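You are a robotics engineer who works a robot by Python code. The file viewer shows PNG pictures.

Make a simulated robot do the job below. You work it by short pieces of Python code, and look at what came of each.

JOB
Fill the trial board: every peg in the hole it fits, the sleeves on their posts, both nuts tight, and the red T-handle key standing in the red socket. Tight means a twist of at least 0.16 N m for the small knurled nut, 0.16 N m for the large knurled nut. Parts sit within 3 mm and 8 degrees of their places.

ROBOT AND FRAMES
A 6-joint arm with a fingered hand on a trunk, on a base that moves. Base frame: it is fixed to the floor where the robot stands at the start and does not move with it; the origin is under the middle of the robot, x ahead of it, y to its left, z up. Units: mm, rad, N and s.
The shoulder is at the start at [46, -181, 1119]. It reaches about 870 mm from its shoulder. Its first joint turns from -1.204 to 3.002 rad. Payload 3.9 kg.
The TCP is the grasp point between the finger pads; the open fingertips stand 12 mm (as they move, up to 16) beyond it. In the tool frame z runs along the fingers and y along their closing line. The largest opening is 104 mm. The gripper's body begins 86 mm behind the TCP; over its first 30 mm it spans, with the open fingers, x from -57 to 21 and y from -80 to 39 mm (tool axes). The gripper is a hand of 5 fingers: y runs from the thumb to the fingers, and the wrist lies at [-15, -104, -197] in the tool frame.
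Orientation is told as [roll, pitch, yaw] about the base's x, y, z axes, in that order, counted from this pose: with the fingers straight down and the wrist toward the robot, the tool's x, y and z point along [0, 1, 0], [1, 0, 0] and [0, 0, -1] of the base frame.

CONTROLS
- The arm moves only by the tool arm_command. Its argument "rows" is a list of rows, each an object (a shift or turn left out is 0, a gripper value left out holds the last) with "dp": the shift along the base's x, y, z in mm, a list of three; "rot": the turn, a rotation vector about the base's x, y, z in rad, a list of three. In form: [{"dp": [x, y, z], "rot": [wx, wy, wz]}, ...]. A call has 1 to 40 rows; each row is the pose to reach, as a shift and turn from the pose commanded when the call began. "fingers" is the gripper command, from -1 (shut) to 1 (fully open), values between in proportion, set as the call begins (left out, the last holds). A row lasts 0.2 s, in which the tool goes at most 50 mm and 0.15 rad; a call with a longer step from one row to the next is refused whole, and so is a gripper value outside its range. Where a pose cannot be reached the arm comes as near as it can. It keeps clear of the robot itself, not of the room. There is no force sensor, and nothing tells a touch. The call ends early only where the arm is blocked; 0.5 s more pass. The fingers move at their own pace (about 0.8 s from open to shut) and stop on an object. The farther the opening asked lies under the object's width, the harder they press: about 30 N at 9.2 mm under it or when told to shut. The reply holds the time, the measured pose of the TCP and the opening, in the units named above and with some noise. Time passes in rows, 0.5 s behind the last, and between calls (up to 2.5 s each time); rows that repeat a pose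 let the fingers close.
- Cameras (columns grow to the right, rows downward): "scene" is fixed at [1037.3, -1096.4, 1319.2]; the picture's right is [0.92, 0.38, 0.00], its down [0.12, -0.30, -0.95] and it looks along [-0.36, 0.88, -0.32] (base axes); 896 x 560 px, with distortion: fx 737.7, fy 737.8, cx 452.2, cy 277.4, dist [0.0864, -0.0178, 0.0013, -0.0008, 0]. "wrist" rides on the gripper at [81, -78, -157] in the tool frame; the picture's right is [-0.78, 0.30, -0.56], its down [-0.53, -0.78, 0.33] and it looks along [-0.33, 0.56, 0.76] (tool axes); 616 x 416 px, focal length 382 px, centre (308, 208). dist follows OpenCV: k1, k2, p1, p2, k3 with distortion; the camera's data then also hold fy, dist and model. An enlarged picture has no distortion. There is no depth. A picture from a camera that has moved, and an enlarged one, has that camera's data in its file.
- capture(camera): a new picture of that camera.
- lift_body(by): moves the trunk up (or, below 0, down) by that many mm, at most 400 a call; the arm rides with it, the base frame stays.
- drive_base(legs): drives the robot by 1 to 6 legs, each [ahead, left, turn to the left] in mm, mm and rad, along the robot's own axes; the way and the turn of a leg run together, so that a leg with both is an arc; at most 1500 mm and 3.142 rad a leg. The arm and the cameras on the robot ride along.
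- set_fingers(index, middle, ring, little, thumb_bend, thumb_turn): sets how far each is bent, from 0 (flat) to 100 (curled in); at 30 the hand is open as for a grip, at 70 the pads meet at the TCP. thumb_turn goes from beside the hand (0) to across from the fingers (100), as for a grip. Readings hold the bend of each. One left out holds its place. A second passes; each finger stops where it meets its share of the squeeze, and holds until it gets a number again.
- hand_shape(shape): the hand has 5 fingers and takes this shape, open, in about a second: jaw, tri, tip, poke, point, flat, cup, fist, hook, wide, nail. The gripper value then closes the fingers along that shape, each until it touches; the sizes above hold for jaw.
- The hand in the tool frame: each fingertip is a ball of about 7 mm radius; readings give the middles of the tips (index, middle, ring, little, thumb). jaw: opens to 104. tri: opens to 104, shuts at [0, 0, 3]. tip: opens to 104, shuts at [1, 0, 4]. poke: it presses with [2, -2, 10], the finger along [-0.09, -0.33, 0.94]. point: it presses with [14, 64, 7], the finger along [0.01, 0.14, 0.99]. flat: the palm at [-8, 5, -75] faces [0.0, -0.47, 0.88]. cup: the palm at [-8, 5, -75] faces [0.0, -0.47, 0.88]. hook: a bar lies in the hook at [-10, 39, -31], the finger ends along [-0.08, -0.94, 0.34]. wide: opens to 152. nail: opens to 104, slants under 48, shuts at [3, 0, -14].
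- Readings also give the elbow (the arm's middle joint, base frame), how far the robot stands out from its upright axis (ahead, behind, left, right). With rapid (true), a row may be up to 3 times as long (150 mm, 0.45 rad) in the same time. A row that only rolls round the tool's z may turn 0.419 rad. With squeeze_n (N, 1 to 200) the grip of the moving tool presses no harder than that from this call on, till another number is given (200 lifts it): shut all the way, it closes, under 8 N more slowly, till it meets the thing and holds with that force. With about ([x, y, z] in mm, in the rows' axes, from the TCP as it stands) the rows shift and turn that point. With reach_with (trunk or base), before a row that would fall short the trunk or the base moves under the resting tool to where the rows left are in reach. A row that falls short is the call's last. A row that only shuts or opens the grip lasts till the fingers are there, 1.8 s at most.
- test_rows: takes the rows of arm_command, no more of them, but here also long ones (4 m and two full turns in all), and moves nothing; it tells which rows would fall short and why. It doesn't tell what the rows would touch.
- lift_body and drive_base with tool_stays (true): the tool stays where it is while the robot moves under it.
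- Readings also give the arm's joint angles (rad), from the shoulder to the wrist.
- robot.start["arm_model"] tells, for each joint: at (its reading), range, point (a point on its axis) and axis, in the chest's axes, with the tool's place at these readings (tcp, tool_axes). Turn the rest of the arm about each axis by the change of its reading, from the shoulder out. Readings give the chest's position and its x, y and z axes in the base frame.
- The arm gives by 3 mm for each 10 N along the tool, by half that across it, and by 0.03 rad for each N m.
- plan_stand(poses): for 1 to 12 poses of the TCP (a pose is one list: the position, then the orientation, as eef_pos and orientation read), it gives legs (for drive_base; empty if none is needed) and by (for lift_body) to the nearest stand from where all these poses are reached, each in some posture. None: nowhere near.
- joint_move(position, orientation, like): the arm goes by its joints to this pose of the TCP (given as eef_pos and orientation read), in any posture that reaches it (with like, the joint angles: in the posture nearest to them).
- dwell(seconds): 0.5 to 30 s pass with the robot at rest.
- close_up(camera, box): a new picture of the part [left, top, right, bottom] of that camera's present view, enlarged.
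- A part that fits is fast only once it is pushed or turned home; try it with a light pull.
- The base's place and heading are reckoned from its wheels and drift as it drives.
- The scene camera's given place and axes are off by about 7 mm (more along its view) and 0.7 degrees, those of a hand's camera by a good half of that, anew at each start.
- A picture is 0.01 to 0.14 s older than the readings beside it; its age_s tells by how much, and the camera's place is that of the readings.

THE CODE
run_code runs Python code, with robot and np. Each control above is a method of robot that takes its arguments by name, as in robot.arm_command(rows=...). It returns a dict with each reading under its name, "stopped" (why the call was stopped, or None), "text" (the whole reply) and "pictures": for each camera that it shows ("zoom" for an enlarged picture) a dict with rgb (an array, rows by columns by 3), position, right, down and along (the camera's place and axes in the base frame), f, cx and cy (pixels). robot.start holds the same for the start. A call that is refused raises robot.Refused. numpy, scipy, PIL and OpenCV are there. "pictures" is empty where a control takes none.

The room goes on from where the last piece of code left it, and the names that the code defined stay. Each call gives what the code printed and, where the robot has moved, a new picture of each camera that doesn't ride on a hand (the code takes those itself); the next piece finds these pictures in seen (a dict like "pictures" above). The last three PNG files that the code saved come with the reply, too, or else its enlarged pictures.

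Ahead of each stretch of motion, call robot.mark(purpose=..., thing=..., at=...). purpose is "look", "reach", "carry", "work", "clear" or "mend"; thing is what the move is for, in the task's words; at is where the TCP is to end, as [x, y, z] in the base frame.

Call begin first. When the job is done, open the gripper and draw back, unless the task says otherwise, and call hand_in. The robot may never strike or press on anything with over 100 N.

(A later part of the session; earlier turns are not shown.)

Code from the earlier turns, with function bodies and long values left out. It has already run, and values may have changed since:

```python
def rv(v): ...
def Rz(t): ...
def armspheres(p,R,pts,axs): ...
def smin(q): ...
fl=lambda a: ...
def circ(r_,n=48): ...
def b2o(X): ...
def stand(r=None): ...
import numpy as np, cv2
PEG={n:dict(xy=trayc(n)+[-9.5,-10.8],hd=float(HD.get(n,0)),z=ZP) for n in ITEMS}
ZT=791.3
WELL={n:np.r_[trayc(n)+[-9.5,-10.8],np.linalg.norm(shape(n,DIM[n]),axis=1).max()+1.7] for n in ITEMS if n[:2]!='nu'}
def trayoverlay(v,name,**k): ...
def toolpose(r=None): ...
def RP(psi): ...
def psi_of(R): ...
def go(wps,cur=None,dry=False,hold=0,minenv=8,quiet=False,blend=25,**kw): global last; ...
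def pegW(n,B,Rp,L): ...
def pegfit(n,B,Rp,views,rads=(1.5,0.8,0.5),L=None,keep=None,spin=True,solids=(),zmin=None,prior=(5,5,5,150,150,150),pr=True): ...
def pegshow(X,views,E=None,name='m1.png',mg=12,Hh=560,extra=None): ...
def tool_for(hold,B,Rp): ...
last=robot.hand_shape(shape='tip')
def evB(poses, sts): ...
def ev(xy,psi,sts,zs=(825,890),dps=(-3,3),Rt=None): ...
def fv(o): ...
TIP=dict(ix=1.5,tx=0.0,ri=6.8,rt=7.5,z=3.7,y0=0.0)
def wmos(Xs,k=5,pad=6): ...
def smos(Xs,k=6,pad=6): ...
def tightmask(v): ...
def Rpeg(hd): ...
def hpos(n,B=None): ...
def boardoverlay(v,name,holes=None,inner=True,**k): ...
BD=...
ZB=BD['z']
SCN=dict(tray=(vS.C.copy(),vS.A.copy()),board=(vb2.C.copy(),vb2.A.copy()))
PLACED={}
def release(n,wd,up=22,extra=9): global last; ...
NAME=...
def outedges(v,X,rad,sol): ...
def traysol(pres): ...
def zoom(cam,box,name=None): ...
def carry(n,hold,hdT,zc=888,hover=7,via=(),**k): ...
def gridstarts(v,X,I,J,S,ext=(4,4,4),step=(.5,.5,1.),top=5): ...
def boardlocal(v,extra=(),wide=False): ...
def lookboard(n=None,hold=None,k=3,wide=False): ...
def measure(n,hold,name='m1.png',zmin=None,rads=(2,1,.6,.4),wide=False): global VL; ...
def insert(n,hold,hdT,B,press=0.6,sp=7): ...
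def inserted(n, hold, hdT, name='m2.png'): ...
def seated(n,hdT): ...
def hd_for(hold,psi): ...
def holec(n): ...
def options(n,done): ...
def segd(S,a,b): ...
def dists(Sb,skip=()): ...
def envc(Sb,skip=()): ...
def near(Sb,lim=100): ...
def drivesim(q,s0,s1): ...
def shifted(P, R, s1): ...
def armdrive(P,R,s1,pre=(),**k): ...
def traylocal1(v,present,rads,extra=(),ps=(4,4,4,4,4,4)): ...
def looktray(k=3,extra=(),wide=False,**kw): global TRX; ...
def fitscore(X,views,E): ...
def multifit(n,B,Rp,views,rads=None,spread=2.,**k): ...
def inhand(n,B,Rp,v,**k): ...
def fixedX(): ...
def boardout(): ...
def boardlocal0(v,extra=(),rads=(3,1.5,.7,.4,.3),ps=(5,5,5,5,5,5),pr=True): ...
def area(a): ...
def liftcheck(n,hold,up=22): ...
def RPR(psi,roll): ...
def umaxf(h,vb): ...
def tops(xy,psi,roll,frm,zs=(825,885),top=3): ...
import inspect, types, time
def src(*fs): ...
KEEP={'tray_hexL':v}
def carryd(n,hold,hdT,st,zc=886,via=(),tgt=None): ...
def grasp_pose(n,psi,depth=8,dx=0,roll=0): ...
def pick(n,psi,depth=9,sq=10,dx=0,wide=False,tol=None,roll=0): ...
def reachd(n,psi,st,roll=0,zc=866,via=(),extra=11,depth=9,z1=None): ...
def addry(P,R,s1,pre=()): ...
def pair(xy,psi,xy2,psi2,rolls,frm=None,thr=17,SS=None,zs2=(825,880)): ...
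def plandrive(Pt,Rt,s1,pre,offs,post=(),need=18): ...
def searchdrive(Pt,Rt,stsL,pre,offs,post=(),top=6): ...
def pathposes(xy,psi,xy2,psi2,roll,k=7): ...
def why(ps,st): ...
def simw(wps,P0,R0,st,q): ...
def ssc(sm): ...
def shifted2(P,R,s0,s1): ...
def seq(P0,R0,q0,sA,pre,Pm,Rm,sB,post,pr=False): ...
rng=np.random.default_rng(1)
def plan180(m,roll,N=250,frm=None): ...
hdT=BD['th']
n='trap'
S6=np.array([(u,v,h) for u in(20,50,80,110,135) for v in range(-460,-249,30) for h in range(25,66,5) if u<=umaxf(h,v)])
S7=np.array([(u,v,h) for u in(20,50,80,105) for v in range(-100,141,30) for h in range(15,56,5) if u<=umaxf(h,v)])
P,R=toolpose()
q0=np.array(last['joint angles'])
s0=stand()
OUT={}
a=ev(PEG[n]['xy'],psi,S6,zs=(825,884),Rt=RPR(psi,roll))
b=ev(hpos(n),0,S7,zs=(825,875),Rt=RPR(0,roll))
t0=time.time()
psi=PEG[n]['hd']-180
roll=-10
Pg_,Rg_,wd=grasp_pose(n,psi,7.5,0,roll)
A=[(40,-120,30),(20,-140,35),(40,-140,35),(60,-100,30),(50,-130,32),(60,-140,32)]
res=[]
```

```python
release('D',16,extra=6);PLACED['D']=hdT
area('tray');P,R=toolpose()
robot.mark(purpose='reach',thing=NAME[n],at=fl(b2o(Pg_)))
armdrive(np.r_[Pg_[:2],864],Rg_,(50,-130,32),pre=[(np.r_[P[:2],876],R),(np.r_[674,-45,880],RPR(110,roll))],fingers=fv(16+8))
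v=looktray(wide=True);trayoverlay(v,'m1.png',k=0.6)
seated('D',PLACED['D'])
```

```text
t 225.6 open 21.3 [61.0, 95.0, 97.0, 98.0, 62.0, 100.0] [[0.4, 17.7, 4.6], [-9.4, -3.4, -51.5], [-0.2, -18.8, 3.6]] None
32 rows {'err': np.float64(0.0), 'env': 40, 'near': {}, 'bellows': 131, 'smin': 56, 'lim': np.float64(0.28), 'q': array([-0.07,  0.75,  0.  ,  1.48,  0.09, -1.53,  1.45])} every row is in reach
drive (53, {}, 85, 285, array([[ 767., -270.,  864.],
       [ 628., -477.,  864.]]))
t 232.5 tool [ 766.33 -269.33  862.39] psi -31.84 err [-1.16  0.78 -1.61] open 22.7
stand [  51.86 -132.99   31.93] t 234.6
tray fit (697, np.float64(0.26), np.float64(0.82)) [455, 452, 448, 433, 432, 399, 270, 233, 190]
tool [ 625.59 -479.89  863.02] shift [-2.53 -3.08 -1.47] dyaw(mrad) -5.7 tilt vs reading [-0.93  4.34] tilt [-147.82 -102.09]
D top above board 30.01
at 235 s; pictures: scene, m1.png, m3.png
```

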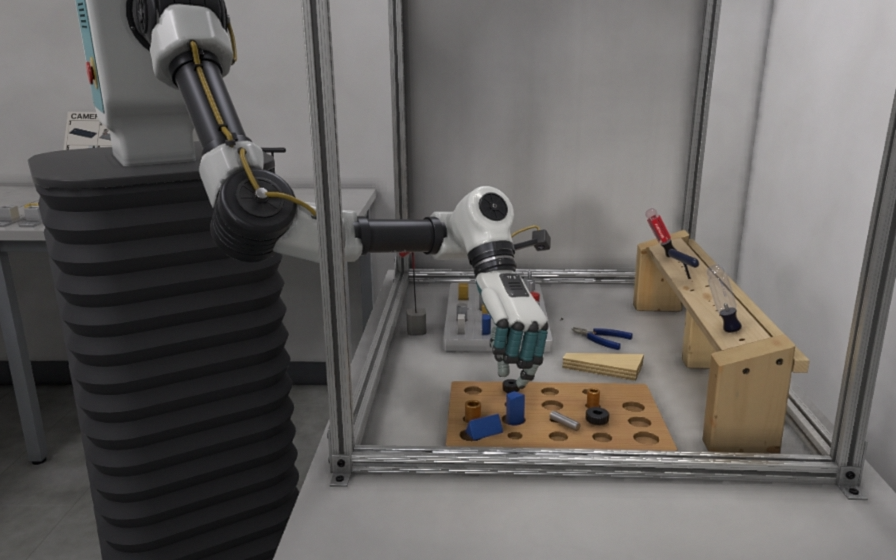

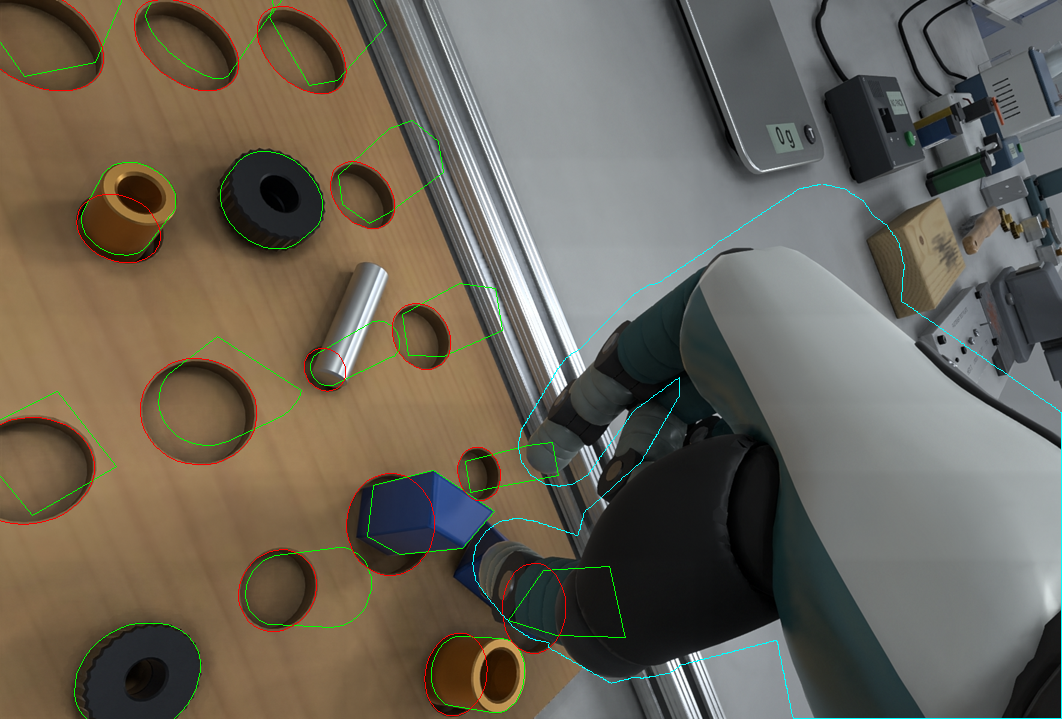

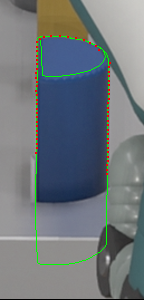

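```python
hold=pick(n,psi,depth=7.5,sq=10,tol=1.4,roll=roll,op=11)
```

```text
tray fit (697, np.float64(0.27), np.float64(0.83)) [455, 455, 415]
tool [ 625.6  -479.87  863.03] shift [0.   0.01 0.01] dyaw(mrad) -0.1 tilt vs reading [-0.94  4.41] tilt [-147.89 -102.09]
peg moved by [0.05 0.06] 0.23 n 97
t 235.7 tool [ 628.27 -477.12  825.24] psi -54.34 err [-0.1  -0.2  -1.65] open 25.2
tray fit (581, np.float64(0.39), np.float64(0.8)) [359, 359, 358]
tool [ 628.26 -477.01  827.3 ] shift [-0.98  0.61  1.93] dyaw(mrad) -1.8 tilt vs reading [1.76 5.63] tilt [-150.25 -100.83]
grasp error in tool axes [ 0.14 -0.01  0.41]
t 237.2 open 10.1 [65.0, 97.0, 99.0, 100.0, 65.0, 100.0] [[1.0, 11.4, 3.8], [-8.7, -2.3, -53.1], [0.1, -13.4, 2.9]] None
hold [ 7.35 -0.67 41.27]
at 237 s; pictures: scene, m2.png
```

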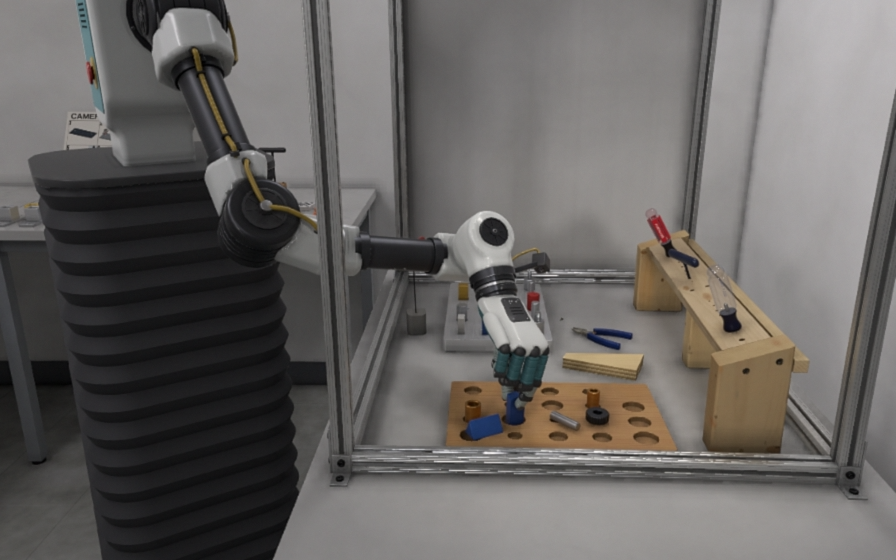

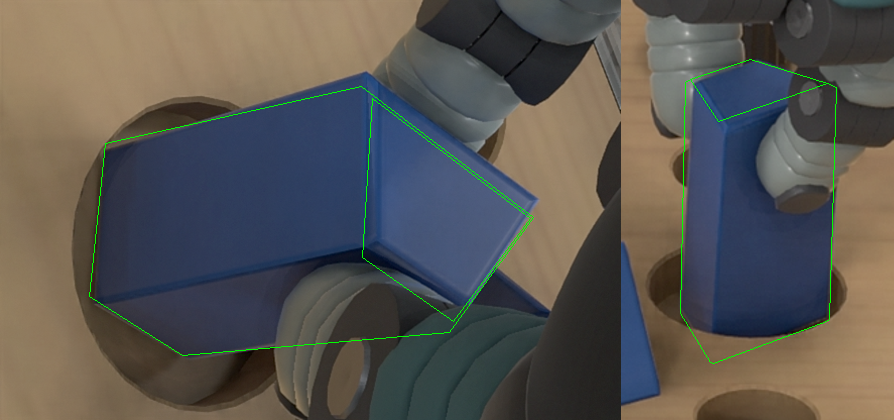

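```python
hold=(hold[0]+[0,0.2,0],rv(np.array([.033,0,0]))@hold[1])
hdT=BD['th'];area('board');P,R=toolpose();q0=np.array(last['joint angles'])
Tt=tool_for(hold,np.r_[hpos(n),ZB+6],Rpeg(hdT));print(Tt[0],psi_of(Tt[1]));res=[]
for sB in ((100,-140,60),(120,-120,58),(110,-100,57)):
  for vx,pv in (((640,-230),60),((670,-260),70),((620,-300),60)):
    Rv=Rz(np.radians(pv-psi_of(R)))@R
    pre=[(P+[0,0,10],R,14),(np.r_[P[:2],884],R),(np.r_[vx,886],Rv)];Pm=np.r_[Tt[0][:2],885]
    sc,o=seq(P,R,q0,stand(),pre,Pm,Tt[1],sB,[Tt,(Tt[0]-[0,0,22],Tt[1])]);print(sB,vx,pv,round(sc),o and o[0]);res.append((sc,sB,pre))
sc,sB,pre=max(res,key=lambda a:a[0]);assert sc>25
robot.mark(purpose='carry',thing=NAME[n],at=fl(b2o(Tt[0]-[0,0,22])))
armdrive(Pm,Tt[1],sB,pre=pre)
v=lookboard(n,hold,wide=True);boardoverlay(v,'m1.png',k=.6)
B,Rp,hold=measure(n,hold,'m2.png')
```

```text
[631.81 -67.8  850.31] 179.88715732772448
(100, -140, 60) (640, -230) 60 32 35
(100, -140, 60) (670, -260) 70 34 35
(100, -140, 60) (620, -300) 60 3 35
(120, -120, 58) (640, -230) 60 31 36
(120, -120, 58) (670, -260) 70 33 36
(120, -120, 58) (620, -300) 60 2 36
(110, -100, 57) (640, -230) 60 29 36
(110, -100, 57) (670, -260) 70 30 36
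(110, -100, 57) (620, -300) 60 -21 None
31 rows {'err': np.float64(0.0), 'env': 34, 'near': {'postR': (34, 0)}, 'bellows': 118, 'smin': 60, 'lim': np.float64(0.14), 'q': array([ 0.14,  0.85,  0.  ,  1.45,  1.51, -1.87, -2.12])} every row is in reach
drive (42, {}, 213, 109, array([[ 551., -321.,  885.],
       [ 632.,  -68.,  885.]]))
t 244.0 tool [ 551.17 -320.49  883.87] psi 151.7 err [-0.09  0.76 -1.13] open 8.8
stand [ 100.94 -137.36   60.14] t 246.0
board fit n 901 med 0.29 in 0.79 score 415
scores [418, 417, 416, 416, 416, 416, 416, 416, 415, 415, 411, 280, 258, 205, 173, 151]
tool [630.03 -65.14 885.07] shift [0.07 3.82 0.11] dyaw(mrad) 8.1 tilt vs reading [ 3.25 -1.26] tilt [-35.82 173.5 ]
board fit n 916 med 0.28 in 0.79 score 421
scores [423, 423, 422, 422, 422, 421, 421, 417, 417, 205]
tool [630.04 -65.13 885.07] shift [ 0.    0.01 -0.  ] dyaw(mrad) 0.0 tilt vs reading [ 3.18 -1.25] tilt [-35.83 173.43]
peg scores [167, 164, 164, 164, 154, 153, 97, 89, 88, 72, 59] [167, 166, 166, 165, 165, 165, 165, 154, 153, 153, 152]
peg [629.65 -65.63 843.69] axis [-0.29  2.99] hd 0.88 n [173, 52] med [0.29, 0.29] sd [0.02 0.03 0.05 1.05 0.95 1.21]
off hole [-1.3   2.08] height 41.28 hold [ 7.55 -1.11 40.68] slip [ 0.2  -0.64 -0.59]
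at 246 s; pictures: scene, m1.png, m2.png
```

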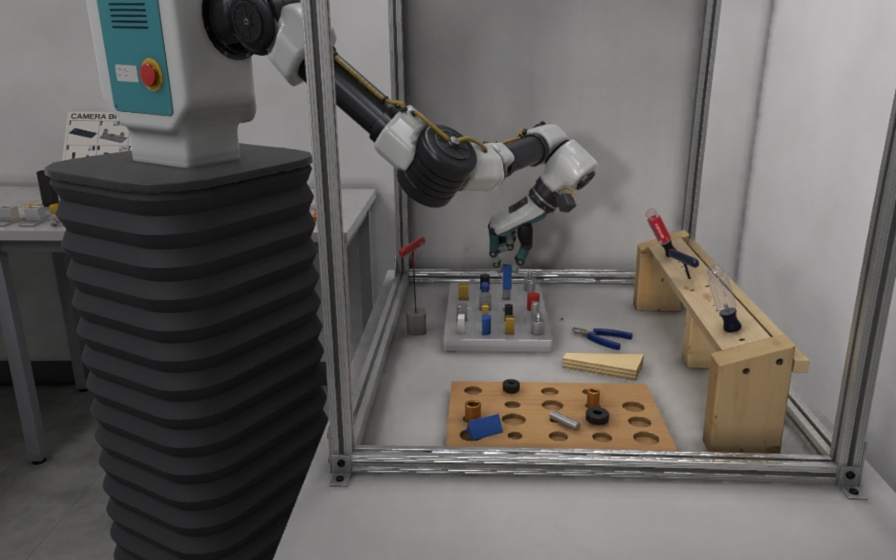

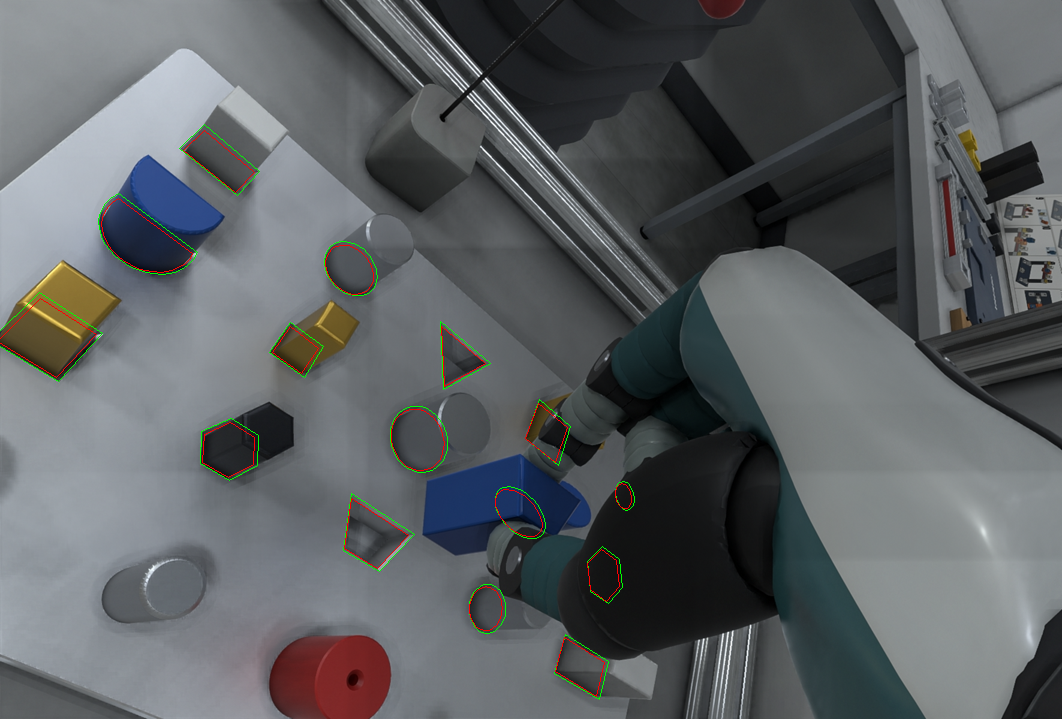

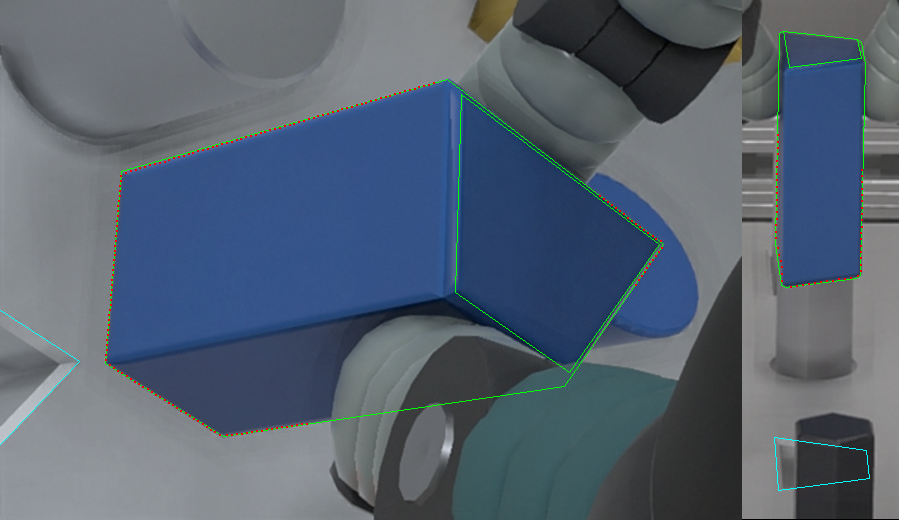

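```python
KEEP['board_trap']=VL
Tt=tool_for(hold,np.r_[hpos(n),ZB+6],Rpeg(hdT))
go([(Tt[0]+[0,0,26],Tt[1],20),Tt+(14,)],hold=1)
B,Rp,hold2=measure(n,hold);KEEP['board_trap2']=VL
```

```text
4 rows {'err': np.float64(0.0), 'env': 83, 'near': {}, 'bellows': 142, 'smin': 60, 'lim': np.float64(0.17), 'q': array([ 0.14,  0.8 ,  0.  ,  1.36,  1.44, -1.84, -2.19])} every row is in reach
t 247.0 tool [633.06 -65.92 850.67] psi 179.45 err [1.7  1.43 0.89] open 9.3
board fit n 912 med 0.29 in 0.72 score 376
scores [379, 378, 378, 377, 377, 375, 374, 366, 294, 202]
tool [631.54 -67.16 849.46] shift [ 1.62 -1.35  0.05] dyaw(mrad) -0.9 tilt vs reading [ 3.49 -1.11] tilt [-37.03 175.19]
peg scores [106, 105, 105, 105, 99, 97, 90, 70, 70, 59, 58] [145, 144, 141, 134, 121, 106, 105, 105, 100, 99, 93]
peg [630.04 -66.46 805.79] axis [-17.45  21.52] hd 0.0 n [173, 18] med [0.25, 0.28] sd [0.03 0.05 0.09 1.43 1.42 1.54]
off hole [-0.91  1.25] height 3.39 hold [ 6.81 -0.27 43.16] slip [-0.74  0.84  2.49]
at 247 s; pictures: scene, m1.png
```

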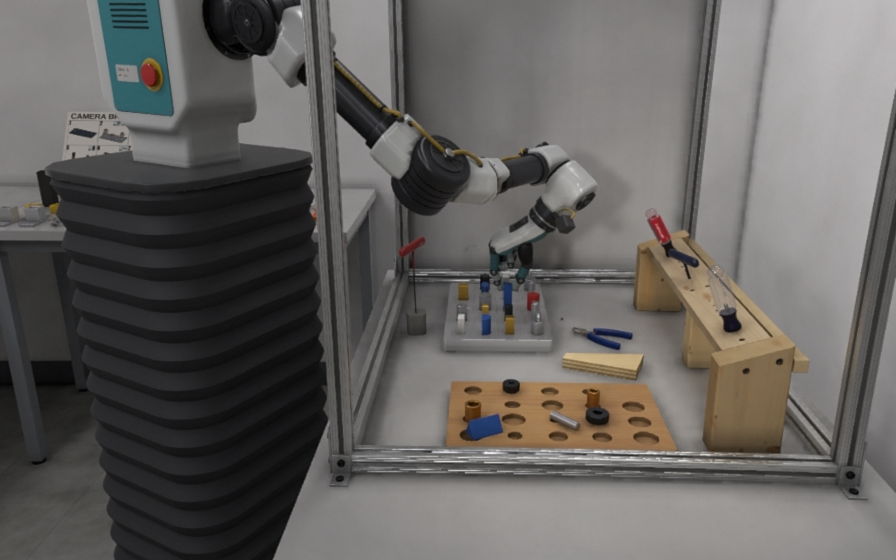

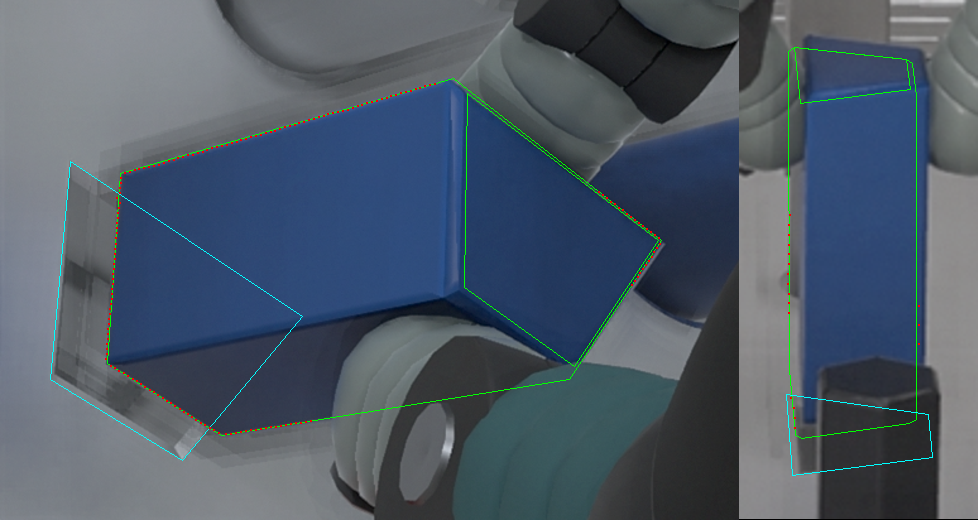

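```python
P,R=toolpose();B=P+R@hold[0];print(B[:2]-hpos(n),B[2]-ZB)
X=pegW(n,B,R@hold[1],46);vw=wmos(X,5,9);vw.C,vw.A=VL.C.copy(),VL.A.copy();pegshow(X,[vw,smos(X,6)],None,'m1.png',Hh=450,mg=6)
assert np.abs(B[:2]-hpos(n)).max()<1.5
insert(n,hold,hdT,B,press=0.8);inserted(n,hold,hdT)
```

```text
[0.02 0.09] 5.6741853667133455
t 248.4 tool [634.66 -66.2  828.73] psi 179.4 err [3.31 1.15 1.74] open 9.4
board fit n 947 med 0.32 in 0.73 score 404
scores [408, 406, 405, 405, 405, 403, 401, 325, 268, 248]
tool [631.68 -67.54 827.27] shift [-2.05  1.54 -1.5 ] dyaw(mrad) 0.1 tilt vs reading [0.38 0.6 ] tilt [-30.65 176.66]
tool says foot at [ 0.5 -0.1] -16.52 ; picture says foot depth -16.69 n 66
at 248 s; pictures: scene, m1.png, m2.png
```

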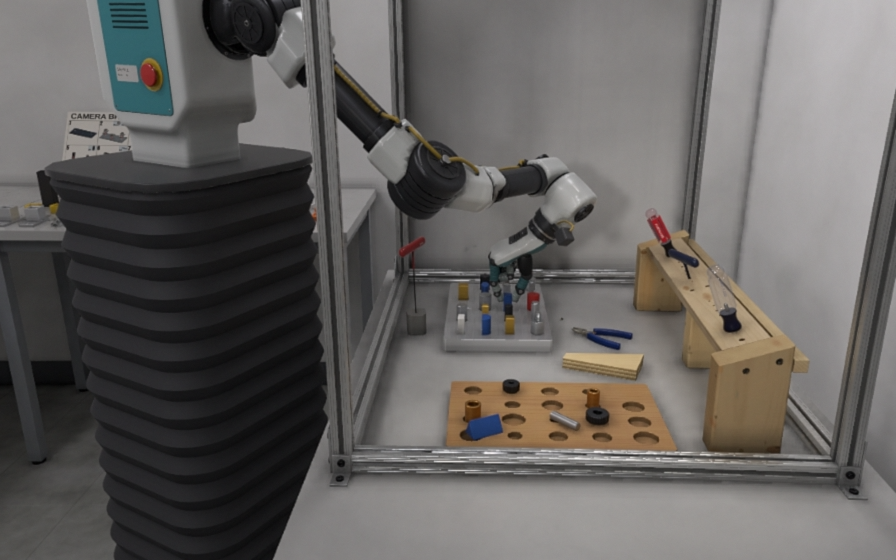

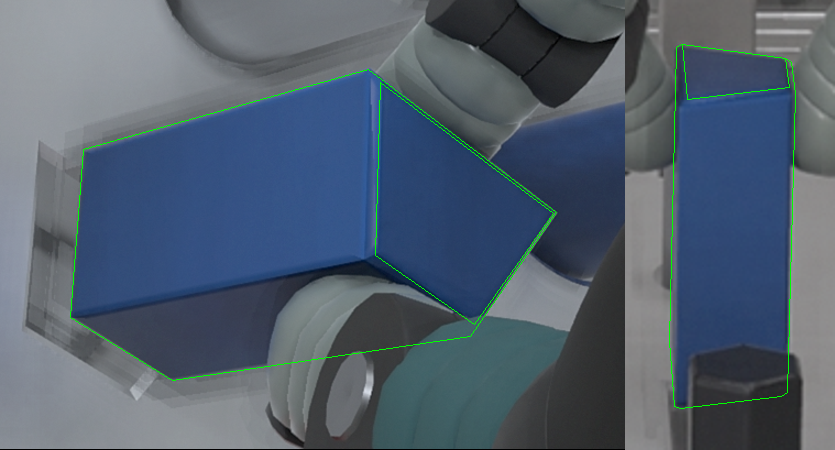

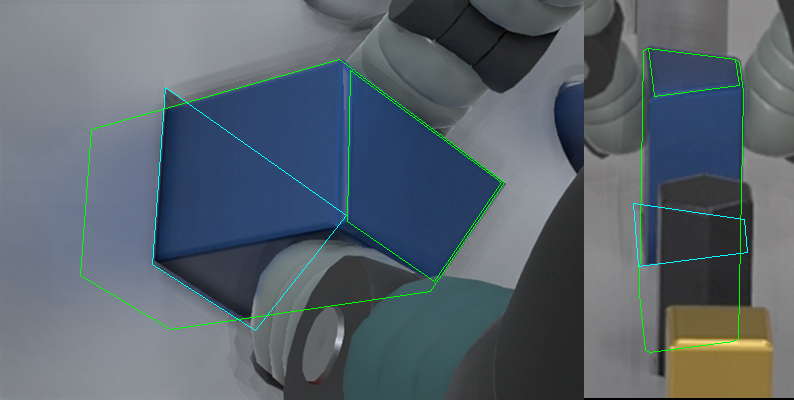

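```python
print(KEEP.keys())
def Rlie(hd,spin=0):
    # peg frame: z along heading hd, x up (rotated by spin)
    z=np.array([np.cos(np.radians(hd)),np.sin(np.radians(hd)),0]);x=np.array([0,0,1.]);return np.c_[x,np.cross(z,x),z]@Rz(np.radians(spin))
def stray(X,k=6,pad=6):
    s=smos(X,k,pad);s.C,s.A=[a.copy() for a in SCN['tray']];return s
LIE={}
B0=np.r_[684.5,-477.5,ZT+6];R0=Rlie(-45);X=pegW('r12',B0,R0,46);vs=stray(X,6,12)
VV=[KEEP['tray_trap'],KEEP['tray_D'],vs]
B,Rp,X,E=pegfit('r12',B0,R0,VV,rads=(4,2.5,1.5,.8,.5),spin=False);pegshow(X,VV,E,'m1.png',Hh=330,mg=10);LIE['r12']=(B,Rp);print(Rp[:,2],np.degrees(np.arctan2(Rp[1,2],Rp[0,2])))
B0=np.r_[570,-520,ZT+7.5];R0=Rlie(28);X=pegW('tri',B0,R0,46);vs=stray(X,6,16)
pegshow(X,[KEEP['tray_trap'],vs],None,'m2.png',Hh=450,mg=15)
```

```text
dict_keys(['tray_hexL', 'tray_sq20', 'board_sq20', 'tray_b', 'tray_whiteL', 'board_whiteL', 'tray_oval', 'board_oval', 'tray_D', 'board_D', 'board_D2', 'tray_trap', 'board_trap', 'board_trap2'])
peg [ 685.53 -477.01  798.79] axis [ 696.24 -717.47] hd -136.83 n [80, 86, 91] med [0.48, 0.16, 0.72] sd [0.04 0.04 0.03 4.8  5.16 0.96]
[ 0.7  -0.72  0.02] -45.860253428045795
at 248 s; pictures: m1.png, m2.png
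```

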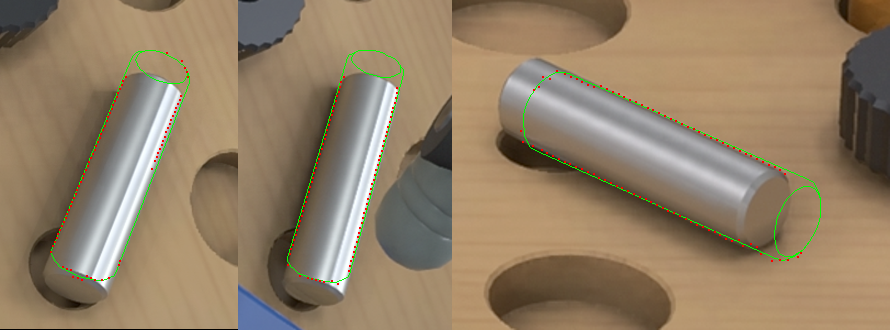

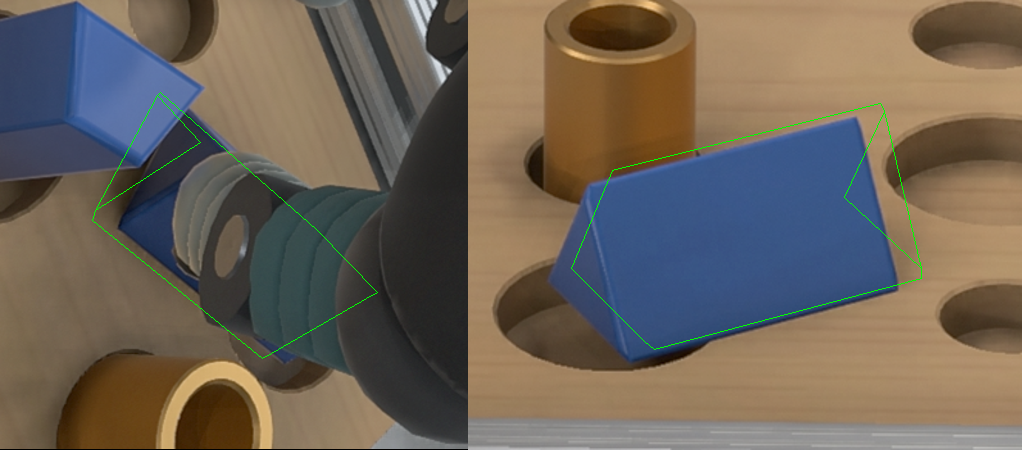

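```python
B0=LIE['r12'][0]-LIE['r12'][1][:,2]*4.5;B0[2]=ZT+6;R0=Rlie(-46)
B,Rp,X,E=pegfit('r12',B0,R0,VV,rads=(1.5,.8,.5),spin=False);pegshow(X,VV,E,'m1.png',Hh=330,mg=10);LIE['r12']=(B,Rp);print(Rp[:,2],np.degrees(np.arctan2(Rp[1,2],Rp[0,2])))
B0=np.r_[567,-522.5,ZT+7.5];R0=Rlie(28);V2=[KEEP['tray_trap'],vs];tightmask(V2[0])
B,Rp,X,E=pegfit('tri',B0,R0,V2,rads=(2.5,1.5,.8,.5),solids=traysol(['trap']),prior=(5,5,.3,15,15,150));pegshow(X,V2,E,'m2.png',Hh=450,mg=15);LIE['tri']=(B,Rp);print(Rp[:,2],np.degrees(np.arctan2(Rp[1,2],Rp[0,2])),Rp[:,0])
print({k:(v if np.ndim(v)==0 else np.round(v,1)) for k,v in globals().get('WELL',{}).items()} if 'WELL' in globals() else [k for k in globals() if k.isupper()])
```

```text
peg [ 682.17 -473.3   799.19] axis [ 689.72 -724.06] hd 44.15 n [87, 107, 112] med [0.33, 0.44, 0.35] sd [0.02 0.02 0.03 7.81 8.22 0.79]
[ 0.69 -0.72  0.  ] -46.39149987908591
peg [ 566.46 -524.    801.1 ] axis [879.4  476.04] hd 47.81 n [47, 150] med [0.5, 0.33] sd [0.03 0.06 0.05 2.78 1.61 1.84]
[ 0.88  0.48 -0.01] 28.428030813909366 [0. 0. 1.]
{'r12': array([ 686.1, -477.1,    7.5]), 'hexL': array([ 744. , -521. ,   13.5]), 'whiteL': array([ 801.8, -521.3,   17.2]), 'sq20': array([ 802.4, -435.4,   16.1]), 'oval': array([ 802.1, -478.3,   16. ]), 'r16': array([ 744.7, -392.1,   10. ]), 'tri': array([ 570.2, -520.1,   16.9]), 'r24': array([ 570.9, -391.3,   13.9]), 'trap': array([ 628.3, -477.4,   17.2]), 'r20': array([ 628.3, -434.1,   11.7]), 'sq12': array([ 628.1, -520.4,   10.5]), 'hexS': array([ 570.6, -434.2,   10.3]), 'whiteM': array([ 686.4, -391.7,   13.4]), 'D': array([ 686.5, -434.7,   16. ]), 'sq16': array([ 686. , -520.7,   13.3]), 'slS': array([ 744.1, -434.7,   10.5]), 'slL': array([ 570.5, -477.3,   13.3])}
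at 248 s; pictures: m1.png, m2.png
```

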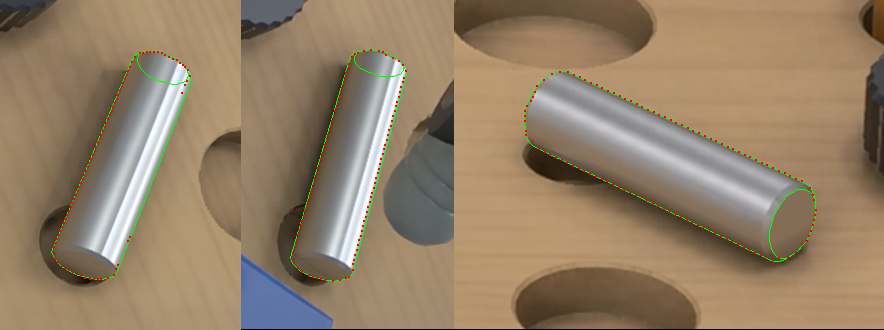

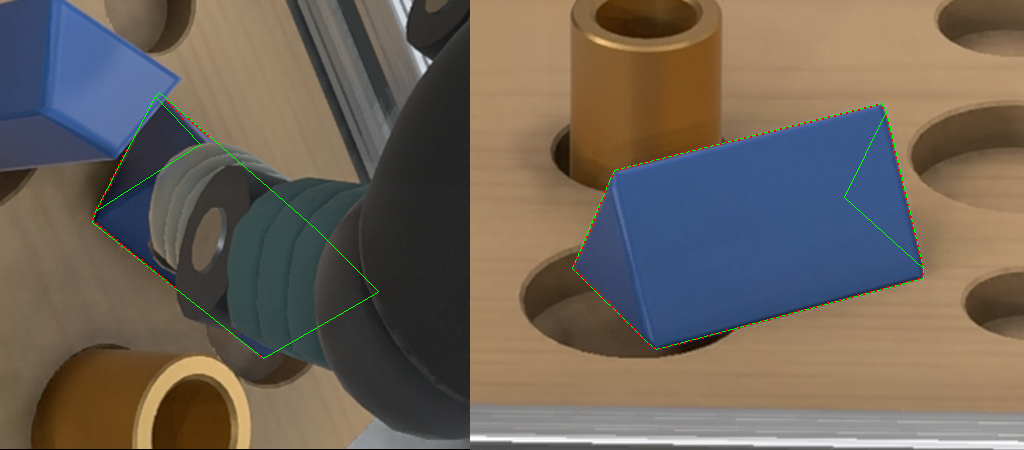

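```python
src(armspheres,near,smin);print(TIP)
S8=np.array([(u,v,h) for u in(-40,-10,20,50,80,110,138) for v in range(-260,161,30) for h in range(-20,71,10) if u<=umaxf(h,v)]);print(len(S8))
def evp(P,R,SS,dz=(0,)):
    sc=[];
    for d in dz:
        s,q=evB([(np.array(P)+[0,0,d],R)]*len(SS),SS);sc.append(s)
    return np.min(sc,0),q
def showtop(sc,SS,k=6): 
    o=np.argsort(-sc)[:k];return [(SS[i].tolist(),round(sc[i])) for i in o],int((sc>20).sum())
s_r,q_r=evp([688,-479,804],RPR(43.6,-45),S8,(0,40));print('r12 pick',showtop(s_r,S8))
s_t,q_t=evp([600,-506,804],RPR(-61.6,-45),S8,(0,40));print('tri pick',showtop(s_t,S8))
for p2 in range(-90,121,30):
    s,q=evp([686,-477,827],RPR(p2,45),S8,(0,20));print('stand up',p2,showtop(s,S8,2),'with r12',showtop(np.minimum(s,s_r),S8,2),'with tri',showtop(np.minimum(s,s_t),S8,2))
```

```text
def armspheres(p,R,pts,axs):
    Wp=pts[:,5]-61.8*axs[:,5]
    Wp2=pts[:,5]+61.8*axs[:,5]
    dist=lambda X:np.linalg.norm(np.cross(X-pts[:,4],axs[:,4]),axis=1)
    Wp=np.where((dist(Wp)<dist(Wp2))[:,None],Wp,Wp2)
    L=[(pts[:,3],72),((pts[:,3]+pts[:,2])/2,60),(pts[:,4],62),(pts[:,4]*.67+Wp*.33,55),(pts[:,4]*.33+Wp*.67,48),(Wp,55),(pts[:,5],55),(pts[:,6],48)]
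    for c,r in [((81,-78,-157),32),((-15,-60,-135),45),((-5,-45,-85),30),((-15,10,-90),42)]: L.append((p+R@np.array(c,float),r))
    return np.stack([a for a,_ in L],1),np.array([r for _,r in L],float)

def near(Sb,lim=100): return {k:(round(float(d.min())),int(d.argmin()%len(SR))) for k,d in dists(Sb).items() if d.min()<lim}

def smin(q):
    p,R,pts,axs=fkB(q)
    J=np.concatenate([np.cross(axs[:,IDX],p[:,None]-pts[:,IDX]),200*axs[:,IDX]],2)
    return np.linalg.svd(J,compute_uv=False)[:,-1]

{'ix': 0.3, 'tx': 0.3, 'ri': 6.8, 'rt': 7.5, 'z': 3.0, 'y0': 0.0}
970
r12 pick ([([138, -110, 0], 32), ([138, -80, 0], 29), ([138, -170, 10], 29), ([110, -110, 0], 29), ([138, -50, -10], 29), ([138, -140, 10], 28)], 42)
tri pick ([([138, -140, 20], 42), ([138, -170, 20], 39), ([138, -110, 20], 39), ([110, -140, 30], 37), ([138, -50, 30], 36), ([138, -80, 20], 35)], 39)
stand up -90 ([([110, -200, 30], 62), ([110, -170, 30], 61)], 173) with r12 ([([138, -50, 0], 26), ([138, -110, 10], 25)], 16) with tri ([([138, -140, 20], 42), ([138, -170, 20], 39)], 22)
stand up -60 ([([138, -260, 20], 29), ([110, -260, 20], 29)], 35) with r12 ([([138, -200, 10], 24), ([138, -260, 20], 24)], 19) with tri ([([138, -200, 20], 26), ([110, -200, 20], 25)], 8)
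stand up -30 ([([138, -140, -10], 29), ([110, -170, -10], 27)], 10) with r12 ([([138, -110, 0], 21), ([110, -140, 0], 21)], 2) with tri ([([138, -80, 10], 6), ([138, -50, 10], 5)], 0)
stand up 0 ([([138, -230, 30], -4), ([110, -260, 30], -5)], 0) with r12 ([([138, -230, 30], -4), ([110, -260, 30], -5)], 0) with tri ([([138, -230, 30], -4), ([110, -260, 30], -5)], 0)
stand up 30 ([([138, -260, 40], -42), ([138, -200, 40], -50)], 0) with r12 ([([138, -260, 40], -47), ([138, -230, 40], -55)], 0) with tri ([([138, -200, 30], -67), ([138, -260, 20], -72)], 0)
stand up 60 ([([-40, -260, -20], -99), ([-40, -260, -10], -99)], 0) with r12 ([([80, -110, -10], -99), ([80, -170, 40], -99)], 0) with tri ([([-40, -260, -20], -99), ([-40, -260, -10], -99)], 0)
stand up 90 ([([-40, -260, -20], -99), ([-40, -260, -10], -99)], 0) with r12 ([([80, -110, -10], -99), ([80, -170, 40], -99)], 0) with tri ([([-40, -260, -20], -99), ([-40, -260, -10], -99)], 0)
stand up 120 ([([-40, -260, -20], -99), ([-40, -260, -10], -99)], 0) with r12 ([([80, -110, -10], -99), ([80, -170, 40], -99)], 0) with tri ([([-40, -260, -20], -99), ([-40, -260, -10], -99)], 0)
at 248 s; pictures: none, as the robot has not moved
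```

```python
C0=np.array([0.4,0.3,3.5])
def tcp(C,R): return np.array(C,float)-R@C0
A_,Ra=LIE['r12'];ax=Ra[:,2];hd_=np.degrees(np.arctan2(ax[1],ax[0]));psiR=hd_+90
Rg_=RPR(psiR,-45);Cg=np.r_[(A_+8*ax)[:2],ZT+7.9];Pg_=tcp(Cg,Rg_);print(Pg_,psiR)
Wl=WELL['r12'][:2]
def upseq(Cg,psi0,psi1,xy,zf,r0=-45,r1=45,lift=22):
    w=[(tcp(Cg+[0,0,lift],RPR(psi0,r0)),RPR(psi0,r0),12)]
    for f,g in ((.33,.2),(.67,.55),(1,1)):
        R=RPR(psi0+(psi1-psi0)*f,r0+(r1-r0)*g);w.append((tcp(np.r_[Cg[:2]+(xy-Cg[:2])*f,zf+38+18],R),R))
    return w+[(tcp(np.r_[xy,zf+38],R),R,8)]
for sA in ((135,-110,5),(135,-130,8),(135,-140,12),(135,-110,10),(120,-150,10),(135,-170,14)):
    q0=evB([(Pg_,Rg_)],[sA]);o=[]
    for p1 in (-100,-90,-75,-60):
        w=upseq(Cg,psiR,p1,Wl,ZT-8);w.append((tcp(np.r_[Wl,ZT-8+38],RP(p1)),RP(p1)))
        sm=simw(w,Pg_,Rg_,sA,q0[1][0]);o.append((p1,round(ssc(sm)),sm['env'],sm['smin'],sm['n']))
    print(sA,round(q0[0][0]),q0[1][0],o)
```

```text
[ 685.96 -477.71  804.12] 43.60850012091409
(135, -110, 5) 29 [ 0.08  0.32  0.    1.36  0.3  -0.48 -1.  ] [(-100, 7, 69, 48, 37), (-90, 19, 69, 58, 36), (-75, 28, 71, 53, 34), (-60, 28, 70, 48, 32)]
(135, -130, 8) 29 [ 0.02  0.33  0.    1.4   0.19 -0.47 -0.86] [(-100, 8, 69, 58, 37), (-90, 20, 68, 58, 36), (-75, 29, 69, 56, 34), (-60, 28, 70, 48, 32)]
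(135, -140, 12) 26 [-0.06  0.38  0.    1.43  0.09 -0.44 -0.67] [(-100, 18, 69, 55, 37), (-90, 29, 67, 55, 36), (-75, 35, 67, 55, 34), (-60, 28, 58, 48, 32)]
(135, -110, 10) 25 [-0.02  0.41  0.    1.4   0.23 -0.43 -0.8 ] [(-100, 25, 69, 54, 37), (-90, 34, 68, 54, 36), (-75, 34, 69, 54, 34), (-60, 26, 70, 46, 32)]
(120, -150, 10) 28 [ 0.04  0.31  0.    1.38  0.12 -0.46 -0.79] [(-100, 5, 69, 53, 37), (-90, 18, 67, 57, 36), (-75, 28, 69, 57, 34), (-60, 29, 70, 49, 32)]
(135, -170, 14) 25 [-0.08  0.34  0.    1.46 -0.04 -0.45 -0.57] [(-100, 11, 69, 55, 37), (-90, 21, 66, 55, 36), (-75, 32, 66, 55, 34), (-60, 30, 46, 50, 32)]
at 248 s; pictures: none, as the robot has not moved
```

```python
P,R=toolpose();q0=np.array(last['joint angles']);s0=stand();sA=(131,-140,11);res=[];t0=time.time()
for it in range(120):
    off=np.r_[rng.uniform(-90,10),rng.uniform(-40,60),0];ps=rng.uniform(44,100);rl=rng.uniform(-45,-15)
    Pm=np.r_[Pg_[:2],876]+off;Rm=RPR(ps,rl)
    sc,o=seq(P,R,q0,s0,[(np.r_[P[:2],876],R)],Pm,Rm,sA,[(Pg_+[0,0,35],Rg_),(Pg_,Rg_)]);res.append((sc,off,ps,rl,o and o[0]))
res.sort(key=lambda r:-r[0])
for r in res[:12]: print(round(r[0]),r[1].round(),round(r[2]),round(r[3]),r[4])
print(seq(P,R,q0,s0,[(np.r_[P[:2],876],R)],np.r_[Pg_[:2],876],Rg_,sA,[(Pg_+[0,0,35],Rg_),(Pg_,Rg_)],pr=True))
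```

```text
32 [-39.  37.   0.] 50 -27 20
32 [-22.  50.   0.] 55 -21 20
29 [-34.   6.   0.] 49 -30 19
28 [-51.  47.   0.] 75 -42 19
27 [-39.  38.   0.] 62 -31 19
26 [ 7. 36.  0.] 54 -28 20
26 [-74.  27.   0.] 53 -24 20
25 [-49.  52.   0.] 60 -20 20
25 [10. 40.  0.] 65 -43 19
23 [-41.  18.   0.] 52 -26 20
22 [ 8. -0.  0.] 48 -28 21
21 [-15.  53.   0.] 74 -34 19
 arm {'err': np.float64(0.0), 'env': -5, 'near': {'keyh': (-5, 2), 'keys': (5, 3)}, 'bellows': 69, 'smin': 59, 'lim': np.float64(0.17), 'q': array([-0.07,  0.45,  0.  ,  1.67,  0.14, -0.65, -0.65]), 'n': 16} 
 drive (-5, {'keyh': (-5, 2), 'keys': (5, 3)}, 80, 230, array([[ 718.,   65.,  876.],
       [ 686., -478.,  876.]])) 
 post {'err': np.float64(0.0), 'env': 69, 'near': {}, 'bellows': 49, 'smin': 52, 'lim': np.float64(0.76), 'q': array([-0.02,  0.36,  0.  ,  1.42,  0.12, -0.45, -0.73]), 'n': 4}
(-5, (20, array([-0.02,  0.36,  0.  ,  1.42,  0.12, -0.45, -0.73])))
at 248 s; pictures: none, as the robot has not moved
```

```python
Pm=np.r_[Pg_[:2]+[-22,28],874];Rm=RPR(48,-27)
sc,o=seq(P,R,q0,s0,[(np.r_[P[:2],876],R)],Pm,Rm,sA,[(Pg_+[0,0,35],Rg_),(Pg_,Rg_)],pr=True);assert sc>24
release('trap',16,extra=3.5);PLACED['trap']=hdT
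n='r12';area('tray');P,R=toolpose()
robot.mark(purpose='mend',thing=NAME[n],at=fl(b2o(Pg_)))
armdrive(Pm,Rm,sA,pre=[(np.r_[P[:2],876],R)])
XL=lambda:[pegW(m,*LIE[m],46) for m in LIE]
v=looktray(wide=True,extra=XL());trayoverlay(v,'m1.png',k=0.6);KEEP['tray_r12']=v
seated('trap',PLACED['trap'])
```

```text
arm {'err': np.float64(0.0), 'env': 32, 'near': {'keyh': (32, 2)}, 'bellows': 94, 'smin': 60, 'lim': np.float64(0.17), 'q': array([-0.05,  0.57,  0.  ,  1.76,  0.57, -0.9 , -0.71]), 'n': 15} 
 drive (32, {}, 79, 200, array([[ 683.,   66.,  874.],
       [ 664., -450.,  874.]])) 
 post {'err': np.float64(0.0), 'env': 53, 'near': {}, 'bellows': 49, 'smin': 52, 'lim': np.float64(0.76), 'q': array([-0.02,  0.36,  0.  ,  1.42,  0.12, -0.45, -0.73]), 'n': 6}
t 249.7 open 20.9 [61.0, 95.0, 98.0, 98.0, 63.0, 100.0] [[0.2, 17.4, 3.4], [-8.0, -4.5, -49.8], [-0.6, -17.5, 3.4]] None
15 rows {'err': np.float64(0.0), 'env': 33, 'near': {'keyh': (33, 2)}, 'bellows': 94, 'smin': 60, 'lim': np.float64(0.16), 'q': array([-0.05,  0.57,  0.  ,  1.76,  0.58, -0.9 , -0.7 ])} every row is in reach
drive (33, {}, 79, 201, array([[ 684.,   66.,  874.],
       [ 664., -450.,  874.]]))
t 253.2 tool [683.61  66.63 873.12] psi 97.12 err [-0.81  0.46 -0.88] open 20.3
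stand [ 130.06 -141.5    10.72] t 255.7
tray fit (615, np.float64(0.42), np.float64(0.74)) [311, 309, 304, 297, 296, 290, 27, 23, 23]
tool [ 657.72 -460.98  875.01] shift [-2.32 -9.12  1.02] dyaw(mrad) -11.6 tilt vs reading [-3.73 -1.07] tilt [ 337.55 -309.5 ]
trap top above board 27.34
at 256 s; pictures: scene, m1.png, m3.png
```

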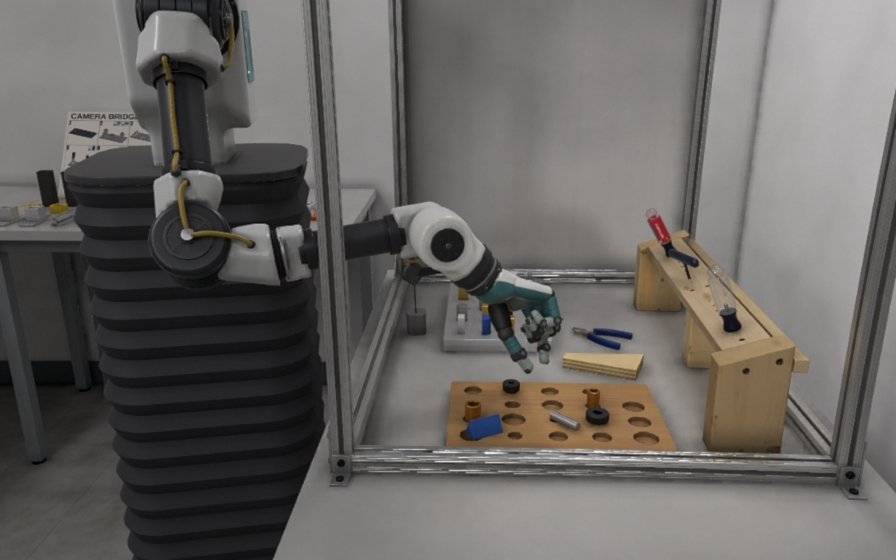

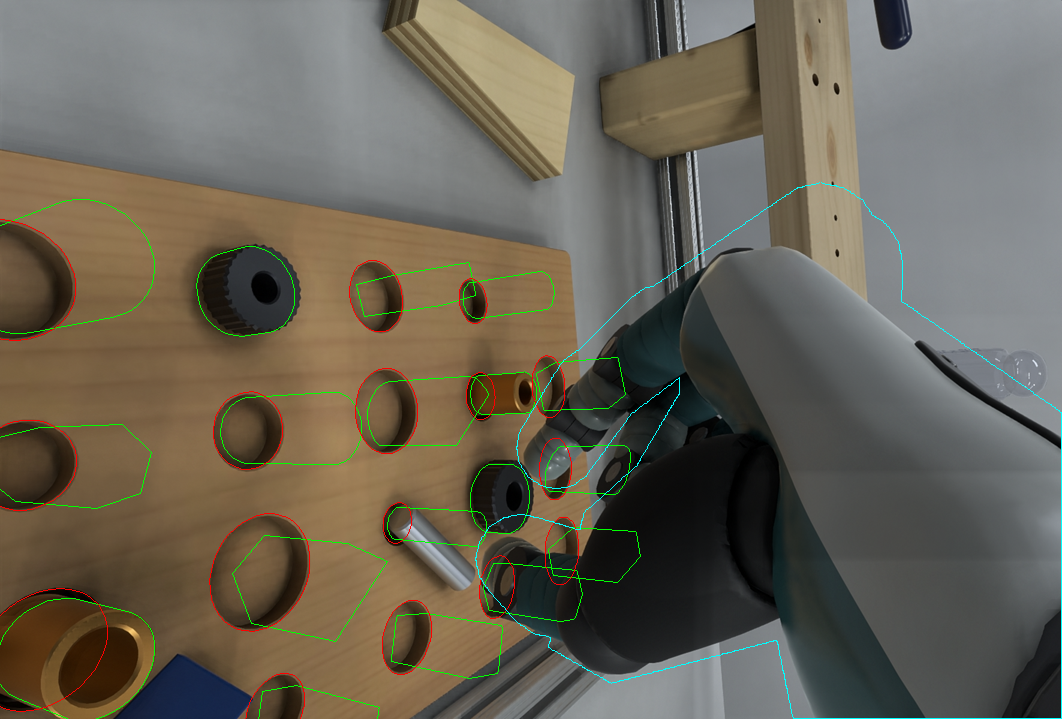

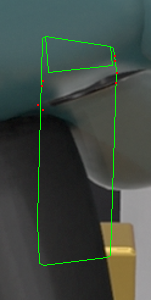

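```python
go([(Pg_+[0,0,34],Rg_),(Pg_+[0,0,14],Rg_,14)],fingers=fv(24),hold=1)
def tipshow(v,Xs,name='m2.png',mg=14,Hh=480,where='tray'):
    P,R=toolpose();ft=np.array(last['fingertips'],float);T=[(P+R@ft[0],6.8),(P+R@ft[4],7.5)]
    al=np.vstack(Xs+[t[0]+np.array([[10,0,10],[-10,0,-10]]) for t in T]);vw=wmos(al,4);vw.C,vw.A=v.C.copy(),v.A.copy();vs=smos(al,6,10);vs.C,vs.A=[a.copy() for a in SCN[where]]
    def ex(v_):
        o=[]
        for c,r_ in T:
            cc=v_.pr(c)+circ(r_*v_.ppm(c),24);o.append((np.r_[cc,cc[:1]],'yellow'))
        return o
    pegshow(Xs[0],[vw,vs],None,name,mg=mg,Hh=Hh,extra=ex);print('tips',[t[0].round(1) for t in T]);return vw,vs
v=looktray(extra=XL());tipshow(v,[XL()[0]]);print(toolpose()[0]-Pg_)
```

```text
6 rows {'err': np.float64(0.0), 'env': 49, 'near': {}, 'bellows': 47, 'smin': 58, 'lim': np.float64(0.75), 'q': array([-0.02,  0.35,  0.  ,  1.47,  0.12, -0.5 , -0.75])} every row is in reach
t 257.1 tool [ 688.06 -478.51  816.54] psi 43.57 err [ 2.1  -0.81 -1.57] open 23.4
tray fit (633, np.float64(0.51), np.float64(0.66)) [303, 303, 152]
tool [ 685.45 -478.52  817.92] shift [ 0.43 -0.23  1.15] dyaw(mrad) -1.4 tilt vs reading [-4.65  1.19] tilt [ 485.41 -516.49]
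tips [array([ 700.7, -468.9,  814.8]), array([ 672.5, -493.4,  815.9])]
[-0.51 -0.81 13.81]
at 257 s; pictures: scene, m2.png
```

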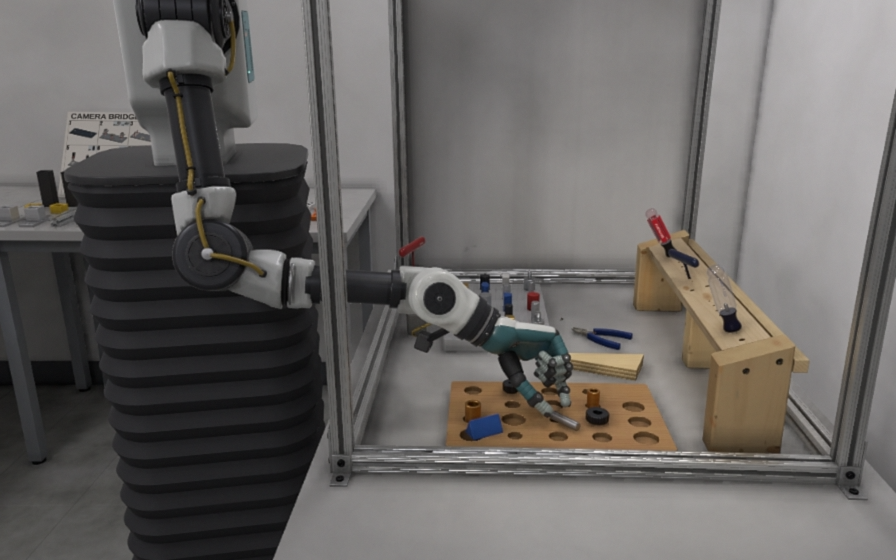

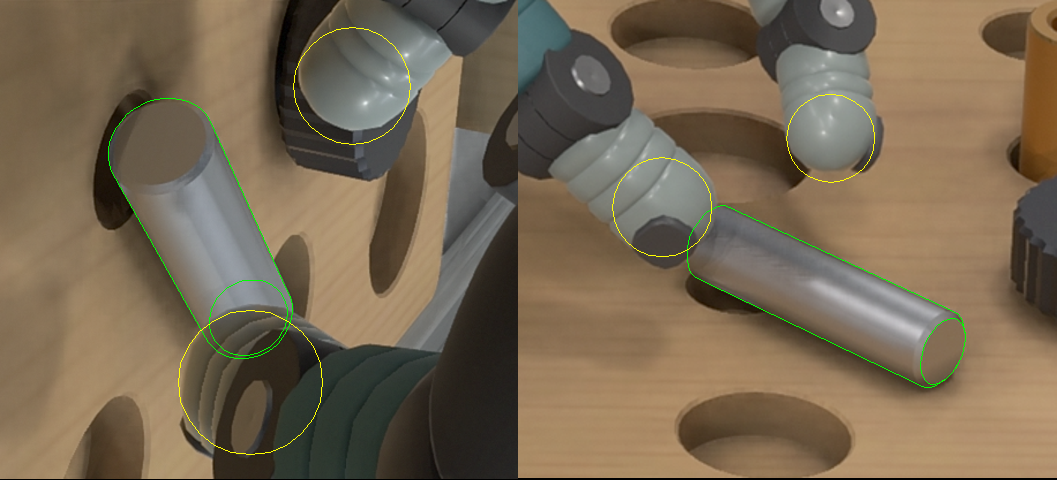

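```python
go([(Pg_-[0,0,.6],Rg_,6)],quiet=True)
v=looktray(extra=XL());tipshow(v,[XL()[0]]);P,R=toolpose();print(P-Pg_,RP(psiR).T@(P-Pg_))
```

```text
t 258.0 tool [ 688.93 -477.63  804.  ] psi 43.55 err [2.98 0.08 0.48] open 23.5
tray fit (623, np.float64(0.78), np.float64(0.6)) [231, 231, 188]
tool [ 686.15 -477.18  803.92] shift [-2.38  0.25 -0.22] dyaw(mrad) -0.8 tilt vs reading [-2.76  2.01] tilt [ 485.16 -516.55]
tips [array([ 701.4, -467.6,  800.8]), array([ 673.3, -492.1,  801.9])]
[ 0.2   0.53 -0.19] [0.24 0.51 0.19]
at 258 s; pictures: scene, m2.png
```

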